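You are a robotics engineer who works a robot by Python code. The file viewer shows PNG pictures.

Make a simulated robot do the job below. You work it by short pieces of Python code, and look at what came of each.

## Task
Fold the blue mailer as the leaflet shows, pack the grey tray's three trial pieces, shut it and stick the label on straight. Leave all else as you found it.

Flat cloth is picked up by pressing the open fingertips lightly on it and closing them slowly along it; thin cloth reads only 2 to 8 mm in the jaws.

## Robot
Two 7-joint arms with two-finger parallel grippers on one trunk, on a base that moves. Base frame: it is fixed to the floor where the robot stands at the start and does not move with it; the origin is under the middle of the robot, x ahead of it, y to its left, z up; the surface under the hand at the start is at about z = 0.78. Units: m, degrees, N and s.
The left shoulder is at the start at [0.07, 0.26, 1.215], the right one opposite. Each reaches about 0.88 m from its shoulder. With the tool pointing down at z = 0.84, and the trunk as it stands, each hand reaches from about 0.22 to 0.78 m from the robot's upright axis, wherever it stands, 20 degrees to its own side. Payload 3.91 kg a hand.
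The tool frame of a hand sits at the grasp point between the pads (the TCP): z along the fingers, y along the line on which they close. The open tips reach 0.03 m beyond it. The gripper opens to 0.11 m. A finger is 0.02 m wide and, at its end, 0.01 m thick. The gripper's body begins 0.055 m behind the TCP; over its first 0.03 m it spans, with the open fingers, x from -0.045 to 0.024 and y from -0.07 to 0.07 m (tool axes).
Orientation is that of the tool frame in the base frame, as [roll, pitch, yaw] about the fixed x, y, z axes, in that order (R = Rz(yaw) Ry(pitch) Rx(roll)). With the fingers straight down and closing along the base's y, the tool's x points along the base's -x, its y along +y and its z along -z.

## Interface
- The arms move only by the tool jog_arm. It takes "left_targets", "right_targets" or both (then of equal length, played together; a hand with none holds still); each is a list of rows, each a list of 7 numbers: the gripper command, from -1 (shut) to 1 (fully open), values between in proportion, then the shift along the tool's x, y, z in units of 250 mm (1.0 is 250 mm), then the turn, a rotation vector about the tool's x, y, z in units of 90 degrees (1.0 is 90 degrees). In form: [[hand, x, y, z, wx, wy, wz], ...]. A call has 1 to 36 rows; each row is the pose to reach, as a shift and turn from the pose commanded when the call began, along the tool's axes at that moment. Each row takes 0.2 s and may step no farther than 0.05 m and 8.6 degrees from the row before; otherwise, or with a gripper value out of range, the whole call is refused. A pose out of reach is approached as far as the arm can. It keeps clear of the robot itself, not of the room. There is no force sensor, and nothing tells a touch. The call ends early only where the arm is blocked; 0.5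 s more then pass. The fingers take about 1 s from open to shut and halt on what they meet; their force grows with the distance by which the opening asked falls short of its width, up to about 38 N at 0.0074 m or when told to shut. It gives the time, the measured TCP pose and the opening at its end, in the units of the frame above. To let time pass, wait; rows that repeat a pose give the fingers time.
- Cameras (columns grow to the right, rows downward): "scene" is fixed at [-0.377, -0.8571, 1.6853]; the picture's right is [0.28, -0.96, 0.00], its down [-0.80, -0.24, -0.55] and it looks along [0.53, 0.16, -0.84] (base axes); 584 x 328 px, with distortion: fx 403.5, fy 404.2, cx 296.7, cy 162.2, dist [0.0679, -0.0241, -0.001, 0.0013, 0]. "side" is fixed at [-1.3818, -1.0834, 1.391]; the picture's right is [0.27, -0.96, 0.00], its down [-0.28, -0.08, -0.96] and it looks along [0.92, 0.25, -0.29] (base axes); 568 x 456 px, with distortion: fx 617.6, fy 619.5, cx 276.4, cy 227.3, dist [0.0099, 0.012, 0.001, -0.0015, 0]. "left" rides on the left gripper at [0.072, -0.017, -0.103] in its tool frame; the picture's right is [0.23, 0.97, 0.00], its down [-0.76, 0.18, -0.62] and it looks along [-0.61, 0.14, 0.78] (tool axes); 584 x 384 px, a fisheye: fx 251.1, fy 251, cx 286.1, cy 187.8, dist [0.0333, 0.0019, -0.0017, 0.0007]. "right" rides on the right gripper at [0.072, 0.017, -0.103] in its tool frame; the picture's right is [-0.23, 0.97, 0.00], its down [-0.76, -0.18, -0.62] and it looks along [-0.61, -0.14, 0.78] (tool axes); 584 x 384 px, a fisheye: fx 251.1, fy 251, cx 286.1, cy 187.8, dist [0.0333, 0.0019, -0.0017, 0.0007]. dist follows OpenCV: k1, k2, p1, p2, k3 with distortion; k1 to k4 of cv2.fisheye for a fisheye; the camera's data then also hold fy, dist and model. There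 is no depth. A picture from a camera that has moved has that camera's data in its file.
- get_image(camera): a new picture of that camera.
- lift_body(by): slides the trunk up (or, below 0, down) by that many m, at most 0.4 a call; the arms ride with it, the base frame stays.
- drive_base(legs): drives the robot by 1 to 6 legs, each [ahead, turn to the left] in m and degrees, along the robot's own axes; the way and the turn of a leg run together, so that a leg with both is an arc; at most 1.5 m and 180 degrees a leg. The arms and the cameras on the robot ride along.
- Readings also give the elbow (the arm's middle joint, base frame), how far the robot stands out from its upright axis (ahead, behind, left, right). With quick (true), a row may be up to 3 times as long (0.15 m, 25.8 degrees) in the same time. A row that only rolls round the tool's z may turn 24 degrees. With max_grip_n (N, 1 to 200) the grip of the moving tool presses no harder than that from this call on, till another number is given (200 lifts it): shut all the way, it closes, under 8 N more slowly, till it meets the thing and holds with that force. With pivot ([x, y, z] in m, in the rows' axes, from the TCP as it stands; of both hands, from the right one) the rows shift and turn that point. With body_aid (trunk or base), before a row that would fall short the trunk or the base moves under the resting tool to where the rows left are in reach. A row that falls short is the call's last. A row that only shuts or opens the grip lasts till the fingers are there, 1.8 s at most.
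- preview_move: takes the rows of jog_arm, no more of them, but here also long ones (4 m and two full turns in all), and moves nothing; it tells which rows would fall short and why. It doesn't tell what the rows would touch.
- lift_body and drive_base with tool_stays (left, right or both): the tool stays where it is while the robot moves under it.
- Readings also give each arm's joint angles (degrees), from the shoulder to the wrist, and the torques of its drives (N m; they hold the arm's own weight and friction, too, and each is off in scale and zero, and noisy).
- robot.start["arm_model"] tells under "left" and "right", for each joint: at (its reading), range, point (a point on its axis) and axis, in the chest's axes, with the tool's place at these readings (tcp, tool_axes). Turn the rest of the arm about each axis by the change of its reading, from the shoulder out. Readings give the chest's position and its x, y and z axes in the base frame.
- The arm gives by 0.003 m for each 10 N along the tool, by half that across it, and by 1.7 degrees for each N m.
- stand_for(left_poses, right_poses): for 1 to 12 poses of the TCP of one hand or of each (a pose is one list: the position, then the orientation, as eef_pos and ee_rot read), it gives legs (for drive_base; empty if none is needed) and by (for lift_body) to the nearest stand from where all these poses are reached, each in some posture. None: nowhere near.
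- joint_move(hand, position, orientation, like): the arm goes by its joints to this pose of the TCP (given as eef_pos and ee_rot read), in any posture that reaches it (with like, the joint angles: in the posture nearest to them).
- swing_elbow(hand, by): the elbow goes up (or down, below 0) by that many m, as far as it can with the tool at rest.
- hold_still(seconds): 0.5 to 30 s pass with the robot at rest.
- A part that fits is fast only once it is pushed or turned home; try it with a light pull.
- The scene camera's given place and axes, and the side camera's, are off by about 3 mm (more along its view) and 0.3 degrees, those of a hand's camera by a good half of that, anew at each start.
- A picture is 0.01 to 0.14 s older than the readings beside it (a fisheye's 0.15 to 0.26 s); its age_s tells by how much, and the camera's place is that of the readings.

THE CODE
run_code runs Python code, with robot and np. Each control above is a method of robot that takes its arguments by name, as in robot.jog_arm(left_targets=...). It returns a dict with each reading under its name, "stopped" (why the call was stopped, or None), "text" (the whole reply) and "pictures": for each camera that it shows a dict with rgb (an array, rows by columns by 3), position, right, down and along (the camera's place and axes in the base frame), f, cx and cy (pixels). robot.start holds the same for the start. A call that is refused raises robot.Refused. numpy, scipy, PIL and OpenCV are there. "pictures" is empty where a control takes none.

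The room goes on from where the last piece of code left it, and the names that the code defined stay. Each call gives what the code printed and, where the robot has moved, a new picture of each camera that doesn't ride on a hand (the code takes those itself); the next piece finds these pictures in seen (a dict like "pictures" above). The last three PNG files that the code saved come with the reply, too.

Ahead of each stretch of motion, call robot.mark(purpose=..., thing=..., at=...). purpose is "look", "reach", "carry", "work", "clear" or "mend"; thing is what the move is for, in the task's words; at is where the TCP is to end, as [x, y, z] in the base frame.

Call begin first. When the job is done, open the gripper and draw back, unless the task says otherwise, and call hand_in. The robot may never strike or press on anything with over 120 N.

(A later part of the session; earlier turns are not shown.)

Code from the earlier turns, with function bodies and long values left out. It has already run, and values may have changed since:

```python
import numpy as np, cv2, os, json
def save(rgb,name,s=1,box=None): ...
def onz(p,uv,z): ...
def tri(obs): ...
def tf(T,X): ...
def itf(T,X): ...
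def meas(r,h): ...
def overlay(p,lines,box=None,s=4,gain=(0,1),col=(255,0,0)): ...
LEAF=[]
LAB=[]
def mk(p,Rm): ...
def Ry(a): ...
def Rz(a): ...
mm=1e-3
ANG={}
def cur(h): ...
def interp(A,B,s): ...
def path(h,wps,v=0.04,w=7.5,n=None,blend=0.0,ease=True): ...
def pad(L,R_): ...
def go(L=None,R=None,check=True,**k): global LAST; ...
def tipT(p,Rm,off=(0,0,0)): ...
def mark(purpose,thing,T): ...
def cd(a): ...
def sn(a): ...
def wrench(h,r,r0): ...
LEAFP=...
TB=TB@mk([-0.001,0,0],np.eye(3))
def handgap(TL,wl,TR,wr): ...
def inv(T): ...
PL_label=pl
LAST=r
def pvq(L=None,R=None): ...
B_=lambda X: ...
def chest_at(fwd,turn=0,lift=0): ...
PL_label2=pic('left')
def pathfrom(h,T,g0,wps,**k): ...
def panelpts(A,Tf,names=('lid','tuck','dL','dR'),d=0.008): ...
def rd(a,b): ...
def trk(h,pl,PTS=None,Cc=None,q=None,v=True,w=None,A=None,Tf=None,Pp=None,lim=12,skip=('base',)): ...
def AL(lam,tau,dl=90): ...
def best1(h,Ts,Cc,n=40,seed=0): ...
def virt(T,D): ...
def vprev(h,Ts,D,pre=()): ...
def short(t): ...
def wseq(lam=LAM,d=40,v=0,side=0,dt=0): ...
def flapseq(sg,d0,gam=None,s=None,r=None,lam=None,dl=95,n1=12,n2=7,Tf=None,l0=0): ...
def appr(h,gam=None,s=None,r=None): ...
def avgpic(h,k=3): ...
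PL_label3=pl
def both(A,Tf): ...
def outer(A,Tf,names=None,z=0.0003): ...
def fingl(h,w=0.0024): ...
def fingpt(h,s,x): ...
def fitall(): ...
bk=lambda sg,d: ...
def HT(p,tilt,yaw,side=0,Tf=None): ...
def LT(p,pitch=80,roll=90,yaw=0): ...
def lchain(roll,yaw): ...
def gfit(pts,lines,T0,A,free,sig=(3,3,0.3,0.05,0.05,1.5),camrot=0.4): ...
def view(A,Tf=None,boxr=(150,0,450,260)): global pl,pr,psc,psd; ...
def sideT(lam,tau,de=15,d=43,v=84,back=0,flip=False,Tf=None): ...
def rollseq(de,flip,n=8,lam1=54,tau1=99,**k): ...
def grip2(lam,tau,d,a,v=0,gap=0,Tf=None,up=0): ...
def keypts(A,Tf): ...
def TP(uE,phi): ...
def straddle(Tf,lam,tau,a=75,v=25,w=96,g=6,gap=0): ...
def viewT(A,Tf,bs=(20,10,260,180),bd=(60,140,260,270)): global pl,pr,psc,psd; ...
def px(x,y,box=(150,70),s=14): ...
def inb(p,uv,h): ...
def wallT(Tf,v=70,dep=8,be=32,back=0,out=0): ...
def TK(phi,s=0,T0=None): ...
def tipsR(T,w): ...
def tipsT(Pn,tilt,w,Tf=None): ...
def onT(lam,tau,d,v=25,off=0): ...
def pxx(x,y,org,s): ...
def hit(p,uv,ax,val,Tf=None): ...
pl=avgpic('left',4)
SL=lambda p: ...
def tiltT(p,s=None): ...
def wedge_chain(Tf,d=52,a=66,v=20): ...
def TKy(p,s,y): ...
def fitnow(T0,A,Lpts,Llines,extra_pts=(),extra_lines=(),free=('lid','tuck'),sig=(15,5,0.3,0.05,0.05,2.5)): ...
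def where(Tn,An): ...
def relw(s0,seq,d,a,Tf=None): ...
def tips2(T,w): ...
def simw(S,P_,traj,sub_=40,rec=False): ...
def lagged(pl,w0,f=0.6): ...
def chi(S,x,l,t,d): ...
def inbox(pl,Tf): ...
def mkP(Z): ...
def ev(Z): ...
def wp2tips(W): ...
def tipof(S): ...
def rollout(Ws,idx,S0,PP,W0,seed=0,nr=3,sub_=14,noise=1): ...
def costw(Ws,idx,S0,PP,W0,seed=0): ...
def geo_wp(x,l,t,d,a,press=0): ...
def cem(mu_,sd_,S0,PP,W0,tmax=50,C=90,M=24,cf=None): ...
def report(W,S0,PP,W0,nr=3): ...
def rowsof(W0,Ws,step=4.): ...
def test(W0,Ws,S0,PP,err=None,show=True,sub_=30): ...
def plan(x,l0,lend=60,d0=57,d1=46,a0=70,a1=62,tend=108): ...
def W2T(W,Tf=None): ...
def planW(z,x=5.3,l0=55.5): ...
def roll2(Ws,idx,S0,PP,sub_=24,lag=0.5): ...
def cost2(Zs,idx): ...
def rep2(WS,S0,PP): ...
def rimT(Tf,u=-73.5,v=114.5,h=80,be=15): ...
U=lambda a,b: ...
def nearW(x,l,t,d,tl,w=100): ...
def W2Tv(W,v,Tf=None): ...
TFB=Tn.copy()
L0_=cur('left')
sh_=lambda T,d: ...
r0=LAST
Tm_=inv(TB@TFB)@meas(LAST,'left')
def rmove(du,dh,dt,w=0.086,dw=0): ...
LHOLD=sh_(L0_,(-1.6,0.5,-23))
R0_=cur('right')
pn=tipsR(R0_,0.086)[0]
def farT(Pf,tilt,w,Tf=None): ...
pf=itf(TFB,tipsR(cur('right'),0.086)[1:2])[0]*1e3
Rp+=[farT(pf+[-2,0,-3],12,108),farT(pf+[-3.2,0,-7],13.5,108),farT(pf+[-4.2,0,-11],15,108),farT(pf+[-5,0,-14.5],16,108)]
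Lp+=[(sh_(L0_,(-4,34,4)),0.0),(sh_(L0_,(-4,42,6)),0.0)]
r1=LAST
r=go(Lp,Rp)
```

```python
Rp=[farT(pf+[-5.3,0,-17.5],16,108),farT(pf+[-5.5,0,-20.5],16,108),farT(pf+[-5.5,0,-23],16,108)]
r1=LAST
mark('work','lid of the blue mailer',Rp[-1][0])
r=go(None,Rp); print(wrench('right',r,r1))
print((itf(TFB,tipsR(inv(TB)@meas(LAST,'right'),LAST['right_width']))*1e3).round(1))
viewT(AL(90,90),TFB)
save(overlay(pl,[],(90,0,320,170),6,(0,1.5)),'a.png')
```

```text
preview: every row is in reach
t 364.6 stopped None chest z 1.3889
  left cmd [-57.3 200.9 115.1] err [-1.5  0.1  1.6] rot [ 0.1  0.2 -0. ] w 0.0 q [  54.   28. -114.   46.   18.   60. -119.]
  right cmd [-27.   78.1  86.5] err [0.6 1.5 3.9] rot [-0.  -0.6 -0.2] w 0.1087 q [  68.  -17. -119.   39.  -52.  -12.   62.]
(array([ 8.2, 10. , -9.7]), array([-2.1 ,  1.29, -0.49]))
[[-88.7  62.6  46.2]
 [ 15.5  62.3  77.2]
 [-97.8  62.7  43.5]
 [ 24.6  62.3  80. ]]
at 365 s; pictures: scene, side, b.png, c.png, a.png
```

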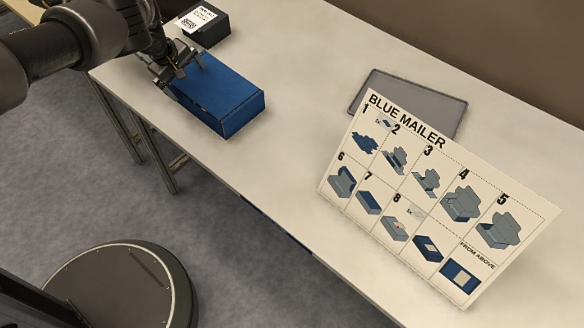

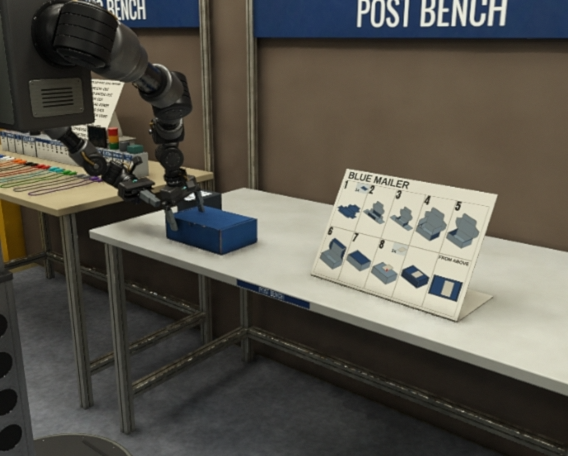

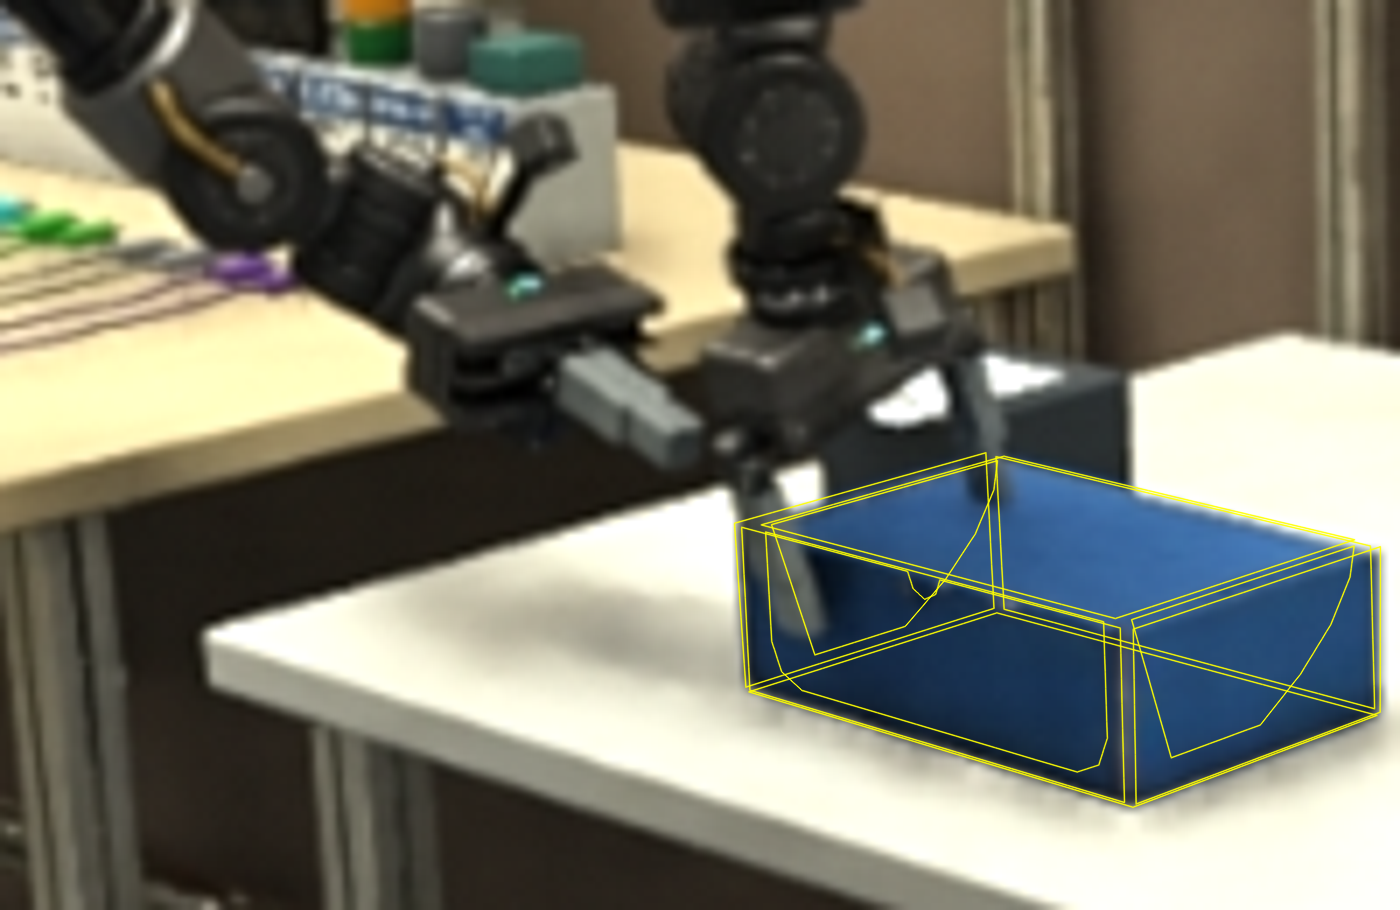

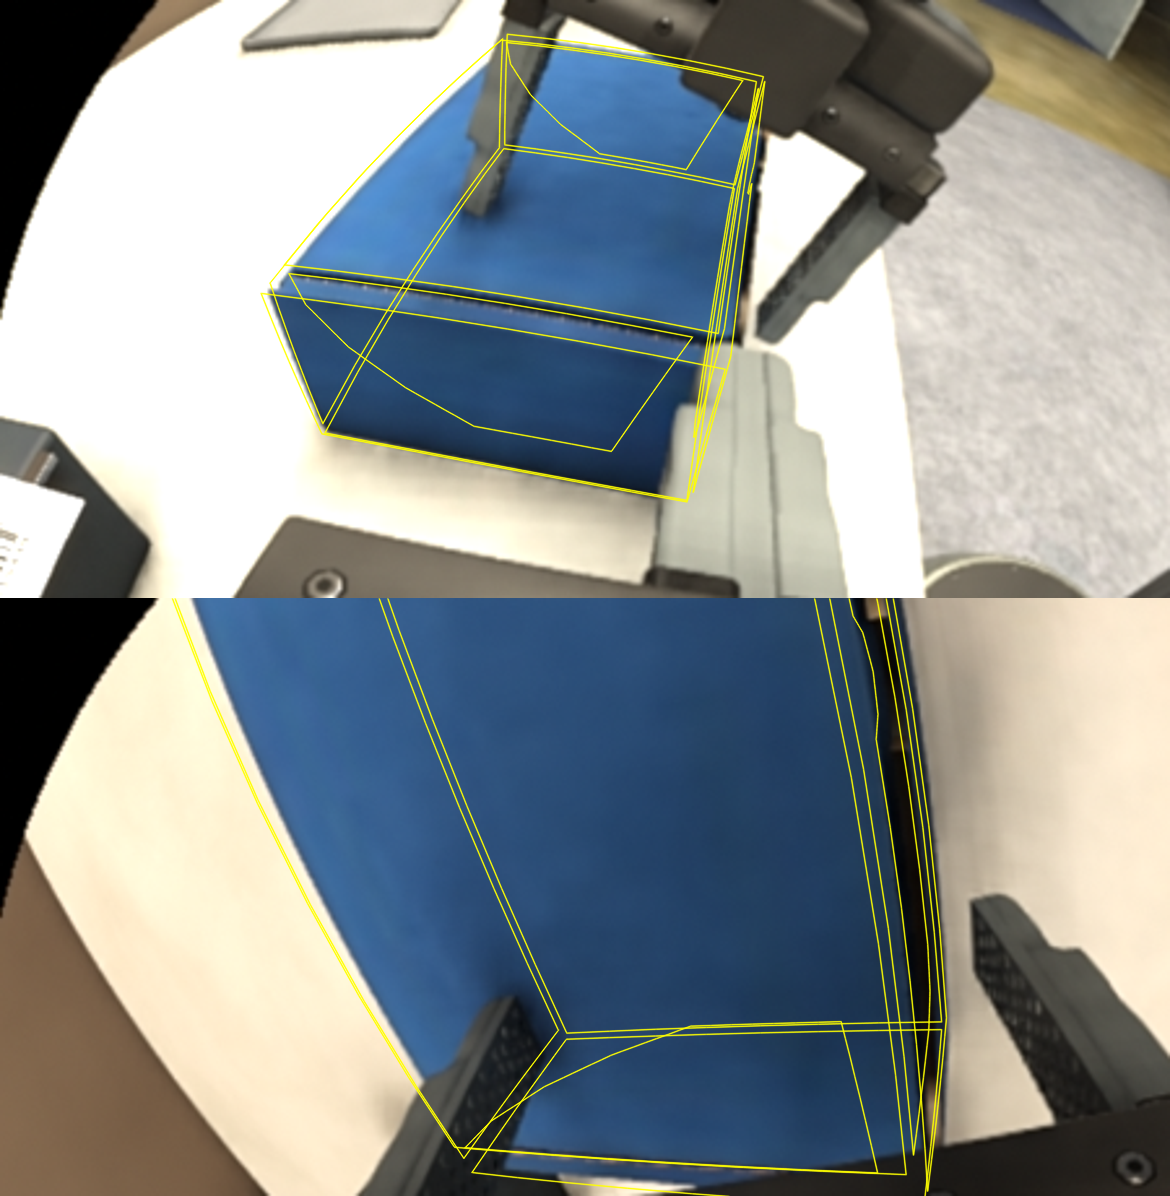

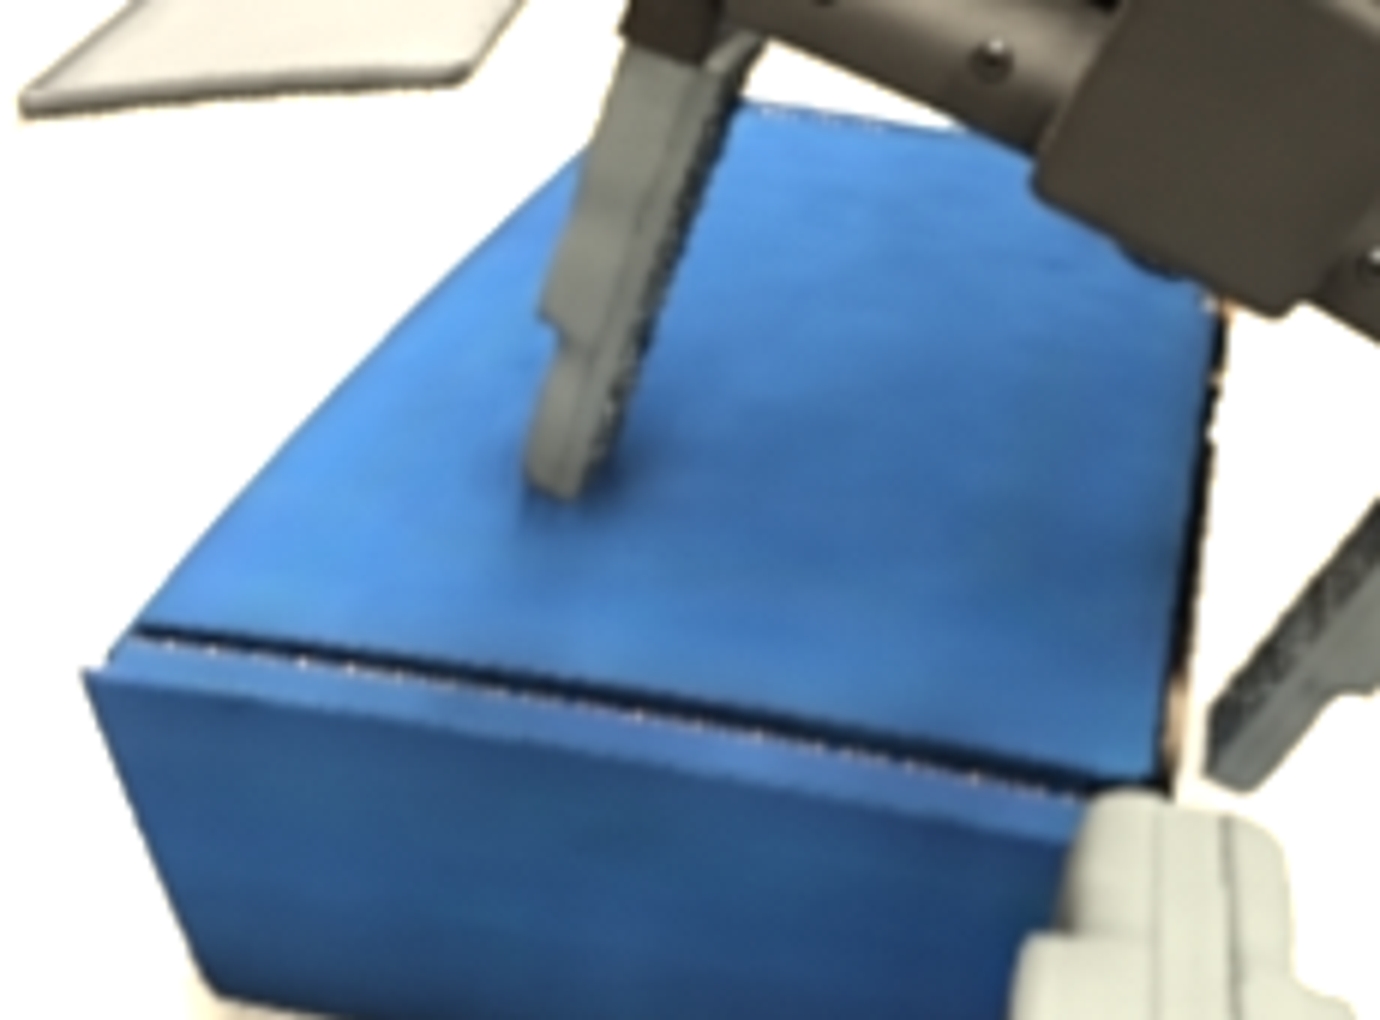

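```python
print(type(LEAFP), type(LEAF), LAB, B_(LAB[0]) if hasattr(LAB,'__len__') else None)
for k in ['LEAFP','PL_label','PL_label2','PL_label3']:
    v_=globals()[k]; print(k,type(v_), (list(v_.keys()) if isinstance(v_,dict) else getattr(v_,'shape',len(v_))))
pS=avgpic('scene',16); pD=avgpic('side',16)
save(overlay(pS,[],(370,200,520,320),9,(0,1.1)),'a.png'); save(overlay(pD,[],(360,240,480,320),11,(0,1.1)),'b.png')
save(np.hstack([overlay(p,[],None,1.2) for p in(PL_label,PL_label2)]),'c.png')
```

```text
<class 'numpy.ndarray'> <class 'list'> [array([ 0.52966485, -0.19532337,  0.85377009]), array([ 0.4984162 , -0.2649644 ,  0.85310244]), array([ 0.60338988, -0.31121762,  0.85573738]), array([ 0.6325762 , -0.24061718,  0.85628778])] [117. 297.  74.]
LEAFP <class 'numpy.ndarray'> (155, 3)
PL_label <class 'dict'> ['position', 'right', 'down', 'along', 'f', 'cx', 'cy', 'fy', 'dist', 'model', 'age_s', 'rgb', 'tool']
PL_label2 <class 'dict'> ['position', 'right', 'down', 'along', 'f', 'cx', 'cy', 'fy', 'dist', 'model', 'age_s', 'rgb', 'tool']
PL_label3 <class 'dict'> ['position', 'right', 'down', 'along', 'f', 'cx', 'cy', 'fy', 'dist', 'model', 'age_s', 'rgb', 'tool']
at 365 s; pictures: a.png, b.png, c.png
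```

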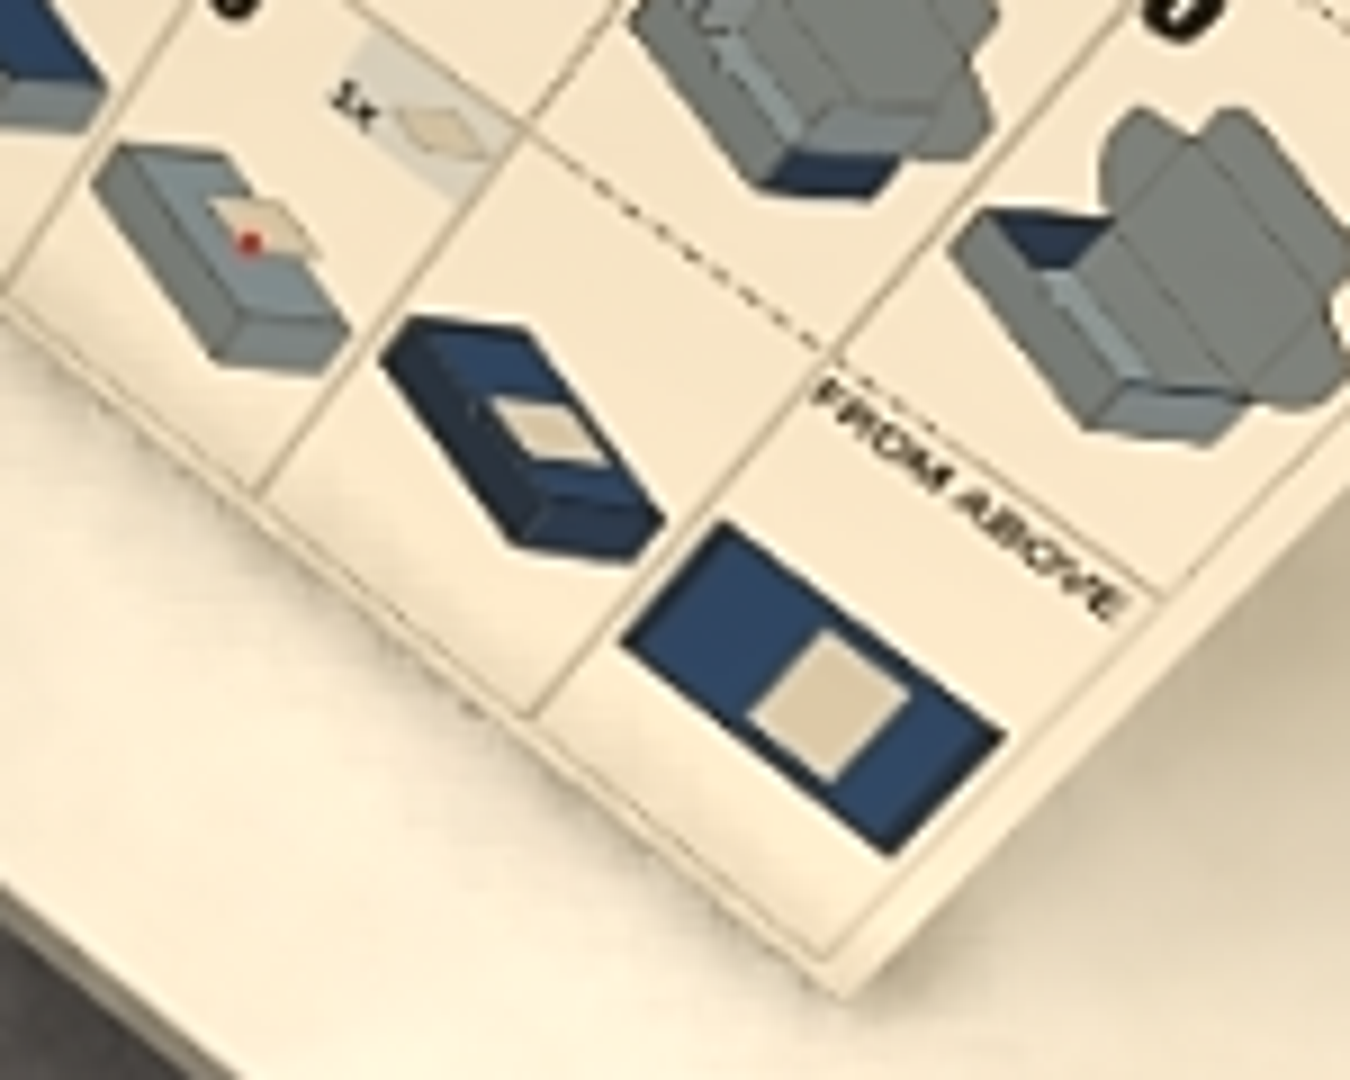

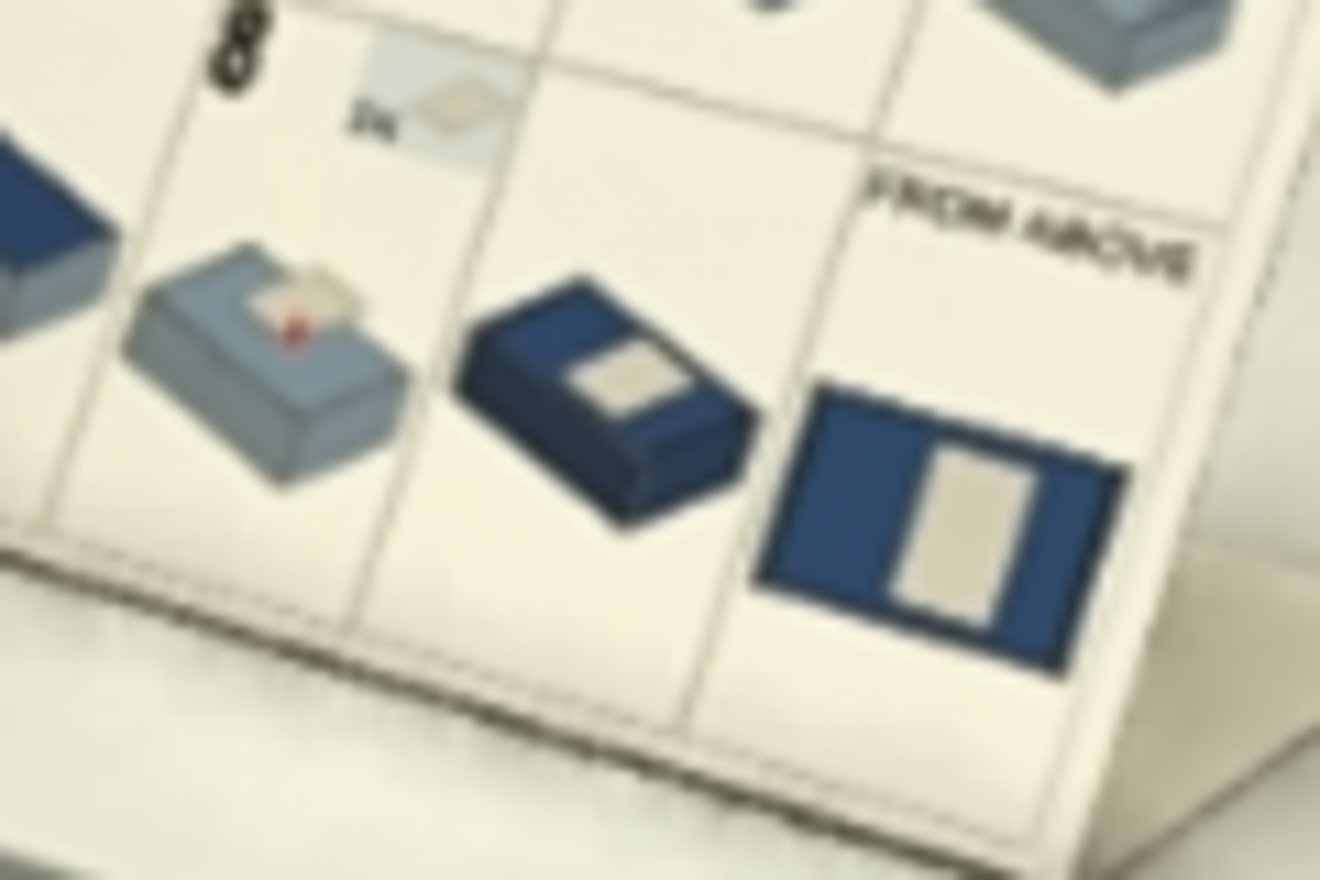

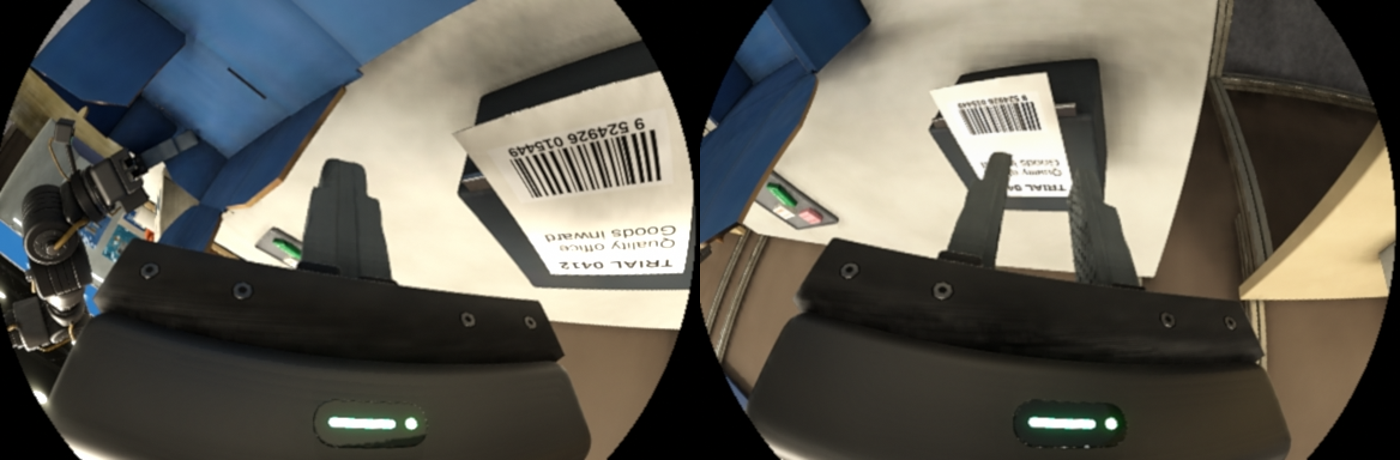

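```python
Bx=np.float32([[78,120],[78,-120],[-78,-120],[-78,120]])
for bq,lq in(([[722,518],[1008,736],[890,858],[618,641]],[[824,630],[911,694],[832,783],[748,717]]),([[818,381],[1134,466],[1064,680],[750,586]],[[934,441],[1036,470],[990,628],[888,598]])):
    Hh=cv2.getPerspectiveTransform(np.float32(bq),Bx); q_=cv2.perspectiveTransform(np.float32([lq]),Hh)[0]; print(q_.round(1).tolist(),q_.mean(0).round(1))
save(overlay(PL_label,[],(360,20,584,260),5,(0,1.6)),'a.png'); save(overlay(PL_label2,[],(170,30,360,190),6.5,(0,1.6)),'b.png'); save(overlay(PL_label3,[],None,2.2,(0,1.3)),'c.png')
print([B_(p) for p in LAB])
```

```text
[[52.79999923706055, 16.299999237060547], [54.79999923706055, -55.5], [-56.400001525878906, -57.400001525878906], [-56.900001525878906, 15.300000190734863]] [ -1.4 -20.3]
[[58.20000076293945, 22.899999618530273], [57.400001525878906, -54.5], [-58.0, -58.599998474121094], [-58.099998474121094, 18.799999237060547]] [ -0.1 -17.9]
[array([117., 297.,  74.]), array([117., 220.,  73.]), array([232., 221.,  76.]), array([230., 298.,  76.])]
at 365 s; pictures: a.png, b.png, c.png
```

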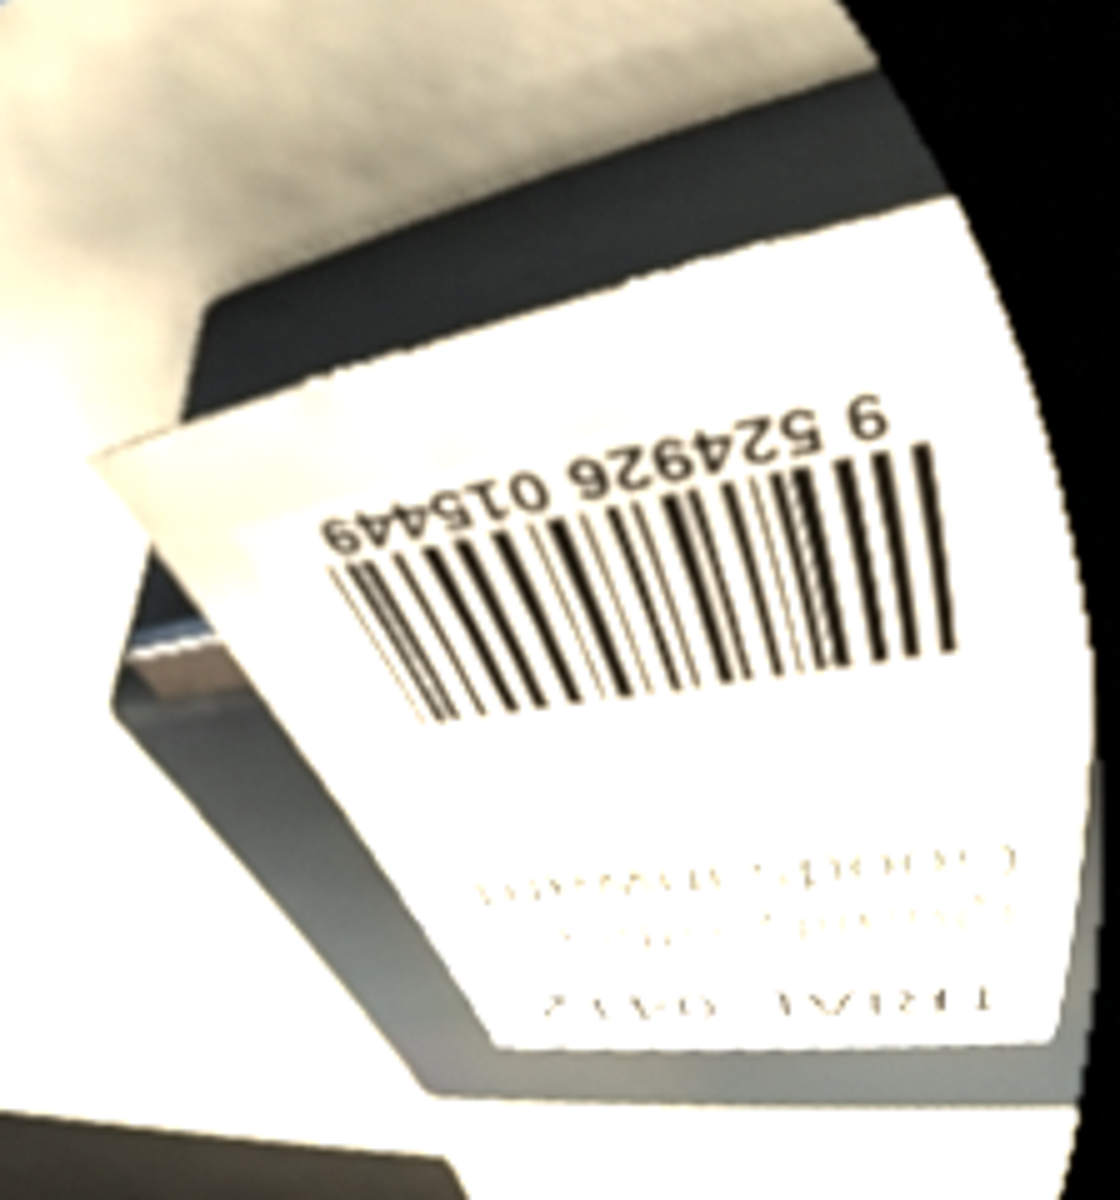

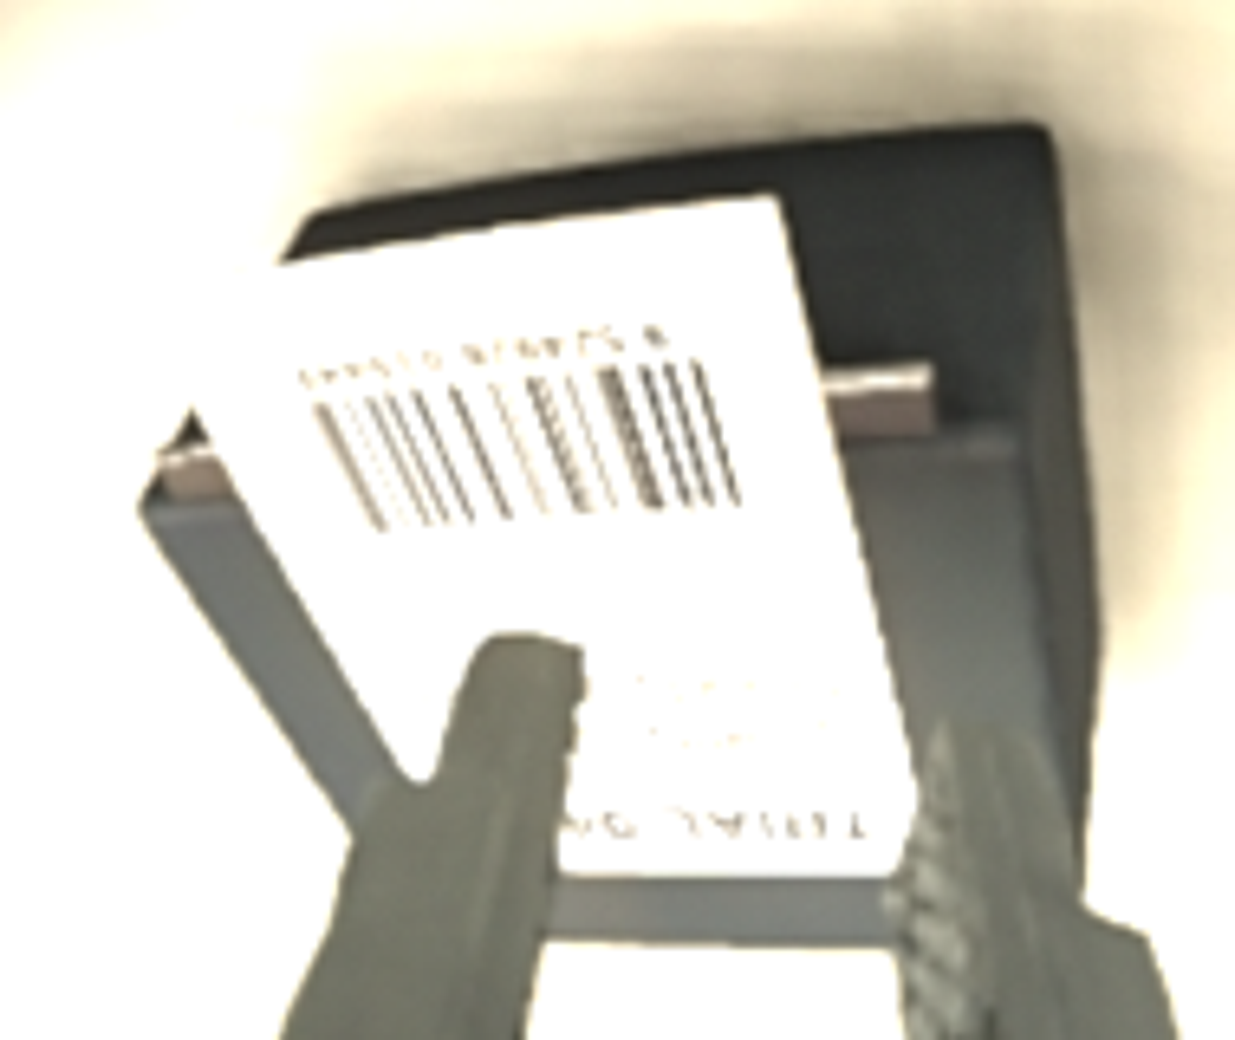

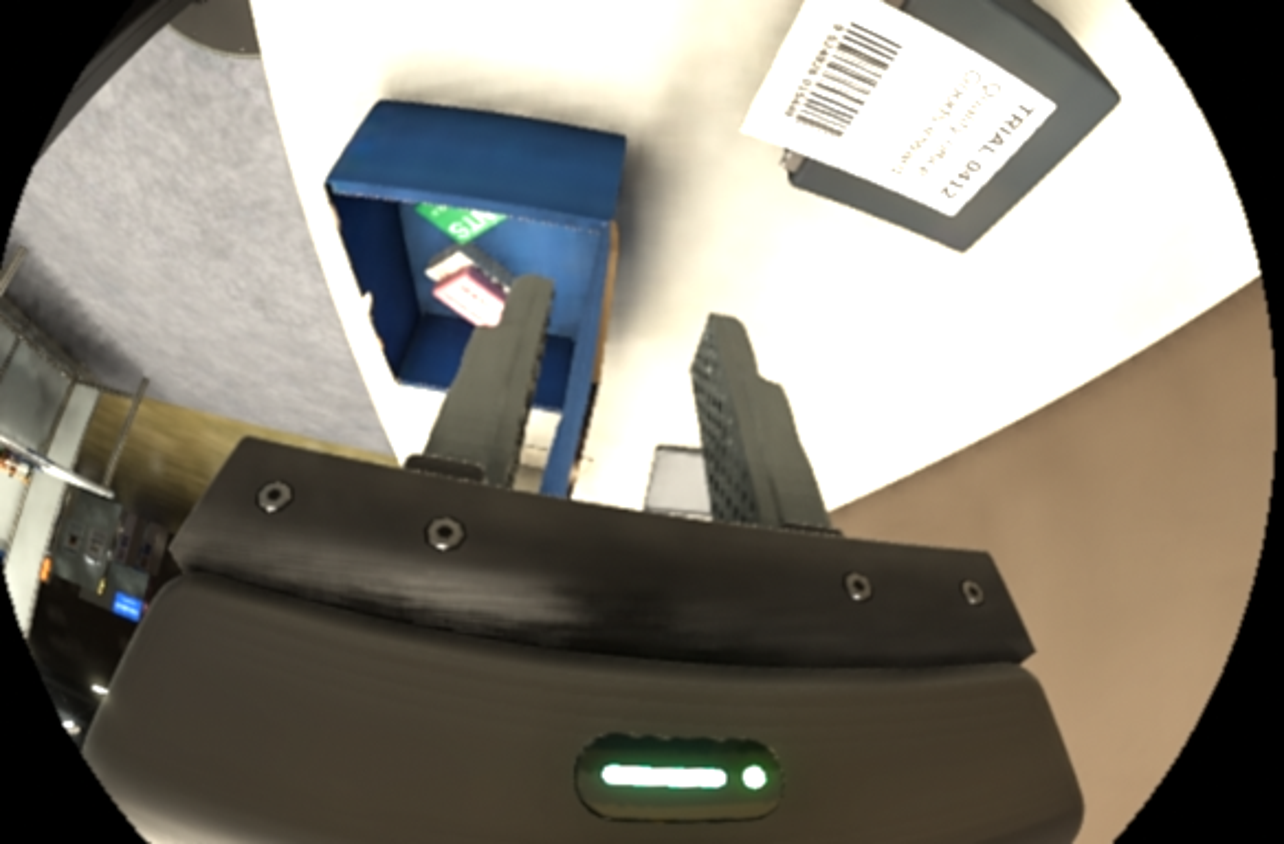

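```python
a1=lambda xy:(PL_label,pxx(*xy,(360,20),5)); a2=lambda xy:(PL_label2,pxx(*xy,(170,30),6.5)); a3=lambda xy:(PL_label3,pxx(*xy,(0,0),2.2))
for nm,ob in [('bar front R',[a1((128,652)),a2((158,456)),a3((783,160))]),('body top front R',[a1((112,708)),a2((140,508)),a3((790,180))]),('label near R',[a1((88,460)),a3((741,131))]),('label far R',[a1((497,1048)),a3((950,216))]),('label far L',[a1((1054,1042)),a2((898,874)),a3((1056,107))]),('body far R',[a1((430,1094)),a3((962,251))])]:
    X,e=tri(ob); print(nm,(itf(TB,X[None])[0]*1e3).round(1),[x.tolist() for x in e])
print('near L',[(itf(TB,onz(PL_label2,a2((777,195))[1],0.78+h*mm)[None])[0]*1e3).round(1) for h in(72,74,76)])
print('bar L',[(itf(TB,onz(PL_label2,a2((932,365))[1],0.78+h*mm)[None])[0]*1e3).round(1) for h in(74,76)])
H0=np.array([[0,0,1.],[1,0,0],[0,1,0]])
def labG(p,pitch,yaw,Tf=np.eye(4)): return Tf@tipT(p,Ry(pitch)@Rz(yaw)@H0)
def lch(yaw):
    c=[labG([70,259,90],8,yaw),labG([135,259,74],8,yaw),labG([139,259,90],22,yaw),labG([148,259,125],24,yaw),labG([120,240,180],10,yaw),labG([10,-19,180],8,yaw,TFB),labG([-15,-19,140],14,yaw,TFB),labG([-39,-19,92],18,yaw,TFB),labG([-90,-19,105],18,yaw,TFB)]
    return [interp(c[i],c[i+1],s) for i in range(len(c)-1) for s in (0,.5)]+[c[-1]]
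for lift in(-0.08,-0.13,-0.18):
    Cc,D=chest_at(0,0,lift)
    for yaw in(-10,-20,-30):
        m_,Qs=best1('left',lch(yaw),Cc); print(lift,yaw,round(m_),Qs[2].round(0),Qs[6].round(0),Qs[10].round(0),Qs[14].round(0))
```

```text
bar front R [138.5 216.9  80. ] [[4.0, 0.9], [-1.6, -2.0], [0.2, 1.1]]
body top front R [147.  208.7  79.3] [[2.3, 1.2], [-1.9, -1.8], [1.0, 0.2]]
label near R [115.2 224.8  79.2] [[-0.6, 0.3], [0.1, -0.2]]
label far R [225.4 226.3  80.8] [[-0.2, 0.1], [0.1, -0.1]]
label far L [223.8 299.8  81.9] [[-1.6, 1.8], [2.6, -0.7], [-1.2, 0.7]]
body far R [251.2 207.9  77.7] [[-0.1, 0.1], [0.1, -0.1]]
near L [array([120.6, 297.9,  72. ]), array([119.4, 298.4,  74. ]), array([118.3, 299. ,  76. ])]
bar L [array([141.8, 311.1,  74. ]), array([140.3, 311.5,  76. ])]
-0.08 -10 15 [ 37.  24. -75.  57.  34.  -9. -30.] [ 45.  33. -71.  76.   7. -29. -21.] [ 36.   4. -84.  82.  61. -39. -66.] [ 29.   4. -85.  80.  58. -40. -62.]
-0.08 -20 32 [ 37.  26. -72.  55.  26.   5. -28.] [ 47.  35. -70.  73.   2. -15. -18.] [ 35.  11. -80.  88.  45. -33. -59.] [ 28.  11. -81.  86.  43. -34. -54.]
-0.08 -30 40 [ 43.  27. -83.  46.  28.  17. -17.] [ 54.  37. -85.  66.   5.   2.  -8.] [ 43.  18. -88.  89.  37. -28. -43.] [ 36.  17. -90.  87.  35. -29. -39.]
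-0.13 -10 8 [ 39.  29. -75.  70.  33. -17. -32.] [ 48.  36. -69.  84.   2. -35. -19.] [ 40.   5. -85.  90.  65. -45. -73.] [ 32.   5. -85.  89.  64. -47. -71.]
-0.13 -20 27 [ 39.  32. -71.  68.  23.  -4. -30.] [ 50.  38. -69.  81.  -3. -20. -15.] [ 38.  12. -79.  96.  46. -40. -62.] [ 31.  12. -81.  95.  45. -42. -59.]
-0.13 -30 39 [ 46.  34. -83.  61.  24.   9. -19.] [ 58.  41. -83.  75.   0.  -3.  -7.] [ 46.  19. -87.  97.  34. -35. -44.] [ 39.  20. -88.  96.  34. -36. -41.]
-0.18 -10 1 [ 42.  34. -74.  80.  30. -24. -34.] [ 52.  38. -66.  90.  -6. -40. -15.] [ 45.   4. -86.  96.  71. -52. -79.] [ 35.   4. -85.  97.  71. -53. -80.]
-0.18 -20 20 [ 41.  37. -70.  78.  20. -11. -30.] [ 53.  41. -67.  87. -10. -24. -12.] [ 42.  12. -78. 102.  47. -48. -65.] [ 35.  13. -81. 102.  48. -49. -63.]
-0.18 -30 31 [  58.   39. -101.   71.   31.   -1.   -9.] [ 71.  44. -99.  81.   5.  -7.   4.] [ 60.  21. -99. 103.  39. -45. -35.] [  52.   21. -100.  103.   38.  -46.  -34.]
at 365 s; pictures: none, as the robot has not moved
```

```python
ANG.update(AL(90,90))
LIFT=-0.08; UPV=mk([0,0,-LIFT],np.eye(3))
RW_=farT([62,-88,180],15,100)[0]
LPK=labG([62,262,98],8,-20)
Rp=[farT(pf+[-5.5,0,-24.7],16,108)]*2+[farT(pf+[-5.5,0,-18],16,108)]
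Rp+=pathfrom('right',Rp[-1][0],0.108,[(farT(pf+[-8,-5,30],16,108)[0],0.108,0.025),(UPV@RW_,0.100,0.035)],blend=0.8)
Lp=path('left',[(UPV@LPK,0.036)],w=7.8)
print(len(Lp),len(Rp),pvq(Lp,Rp))
PT=panelpts(ANG,TFB)
trk('left',Lp[::2],PTS=PT,lim=25); trk('right',Rp[::2],PTS=PT,lim=9)
print([handgap(a[0],a[1],b[0],b[1]) for a,b in zip(*pad(Lp,Rp))])
print([handgap(T,0,RW_,.1) for T in lch(-20)])
Cc,D=chest_at(0,0,LIFT); print(vprev('left',lch(-20),D,[UPV@LPK]))
```

```text
17 12 every row is in reach
  [-54. 203. 117.] [  52.   28. -110.   44.   17.   62. -117.] e 0.0 m 37 lid 234 leaf 627  
  [-43. 212. 126.] [  46.   28.  -97.   42.   16.   64. -108.] e 0.0 m 40 lid 239 leaf 637  
  [-32. 221. 134.] [ 41.  29. -86.  44.  15.  61. -99.] e 0.0 m 42 lid 240 leaf 644  
  [-20. 230. 142.] [ 36.  31. -76.  49.  14.  56. -91.] e 0.0 m 47 lid 236 leaf 649  
  [ -9. 239. 151.] [ 31.  32. -67.  55.  13.  47. -82.] e 0.0 m 53 lid 230 leaf 653  
  [  3. 248. 159.] [ 26.  32. -59.  62.  14.  36. -73.] e 0.0 m 55 lid 221 leaf 655  
  [ 14. 257. 167.] [ 22.  32. -53.  69.  14.  24. -64.] e 0.0 m 55 lid 212 leaf 656  
  [ 26. 266. 176.] [ 19.  31. -47.  76.  13.  10. -56.] e 0.0 m 54 lid 204 leaf 656  
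  [ 34. 272. 182.] [ 18.  30. -44.  81.  13.  -1. -50.] e 0.0 m 53 lid 201 leaf 657  
  [-27.  78.  85.] [  67.  -18. -118.   37.  -52.  -11.   60.] e 0.0 m 5 lid 150 leaf 430  f-/lid:-1.1
  [-27.  78.  92.] [  68.  -17. -117.   39.  -53.  -13.   61.] e 0.0 m 6 lid 157 leaf 427  f-/lid:-0.9
  [-28.  72. 128.] [  72.  -13. -113.   49.  -58.  -16.   65.] e 0.0 m 10 lid 193 leaf 409  
  [-16.  37. 174.] [  78.   -6. -109.   61.  -63.  -17.   68.] e 0.0 m 17 lid 237 leaf 383  
  [  2. -11. 219.] [  83.    2. -107.   69.  -66.  -15.   68.] e 0.0 m 18 lid 282 leaf 367  
  [ 20. -59. 265.] [  88.    9. -105.   74.  -68.  -12.   66.] e 0.0 m 16 lid 327 leaf 326  
[49, 53, 57, 64, 79, 104, 136, 169, 201, 233, 266, 285, 289, 286, 284, 283, 284]
[284, 289, 295, 290, 285, 281, 277, 264, 253, 132, 18, 29, 43, 57, 70, 69, 77]
left hand would fall short: row 12, 13, 14, 15, 16, 17, 18 (row 12: the arm would meet the other arm; short by 0.128 m and 1.0 degrees; another posture of the arm reaches the last pose; with body_aid the robot looks for a place from which the rows are in reach)
at 365 s; pictures: scene, side
```

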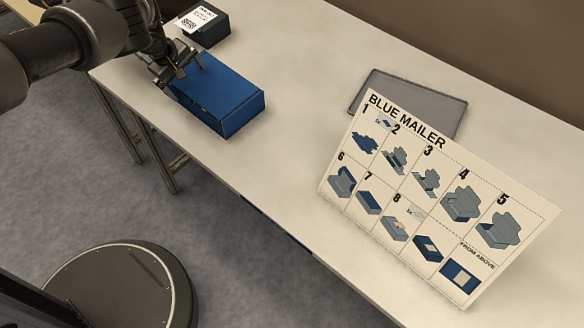

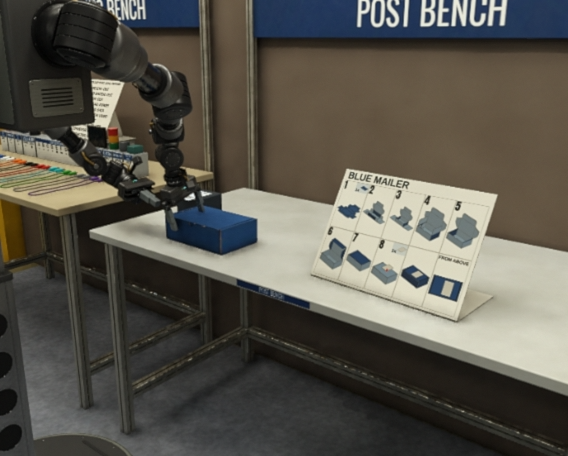

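```python
RW_=farT([66,-110,190],15,100)[0]
print([handgap(T,0,RW_,.1) for T in lch(-20)[9:]])
Rp=[farT(pf+[-5.5,0,-24.7],16,108)]*2
mark('work','lid of the blue mailer',Rp[-1][0])
r=go(None,Rp)
Rp=[farT(pf+[-5.5,0,-18],16,108)]
Rp+=pathfrom('right',Rp[-1][0],0.108,[(farT(pf+[-8,-5,30],16,108)[0],0.108,0.022),(UPV@RW_,0.100,0.026)],blend=0.8)
Lp=path('left',[(UPV@LPK,0.036)],w=7.8)
mark('reach','label',labG([135,259,77],8,-20))
r=go(Lp,Rp)
viewT(ANG,TFB)
pr=avgpic('right',4); save(overlay(pr,[],(130,60,420,260),4.6,(0,1.4)),'c.png')
```

```text
[154, 39, 47, 60, 79, 93, 93, 99]
preview: every row is in reach
t 365.2 stopped None chest z 1.3889
  left cmd [-57.3 200.9 115.1] err [-1.2  0.5  1.5] rot [0.1 0.2 0.1] w 0.0 q [  54.   28. -114.   46.   18.   60. -119.]
  right cmd [-27.   78.1  84.8] err [-0.2  2.6  4.6] rot [-0.  -0.8 -0.4] w 0.1088 q [  68.  -17. -119.   39.  -52.  -13.   62.]
preview: every row is in reach
t 369.2 stopped None chest z 1.3902
  left cmd [ 34.1 272.3 181.9] err [-0.2  0.6 -0.4] rot [-0.   0.1  0.3] w 0.0355 q [ 18.  31. -46.  81.  14.  -2. -49.]
  right cmd [ 28.1 -93.1 286. ] err [0.5 0.4 1.4] rot [-0.1 -0.1  0.2] w 0.1004 q [  90.   13. -105.   77.  -69.  -10.   64.]
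at 369 s; pictures: scene, side, a.png, b.png, c.png
```

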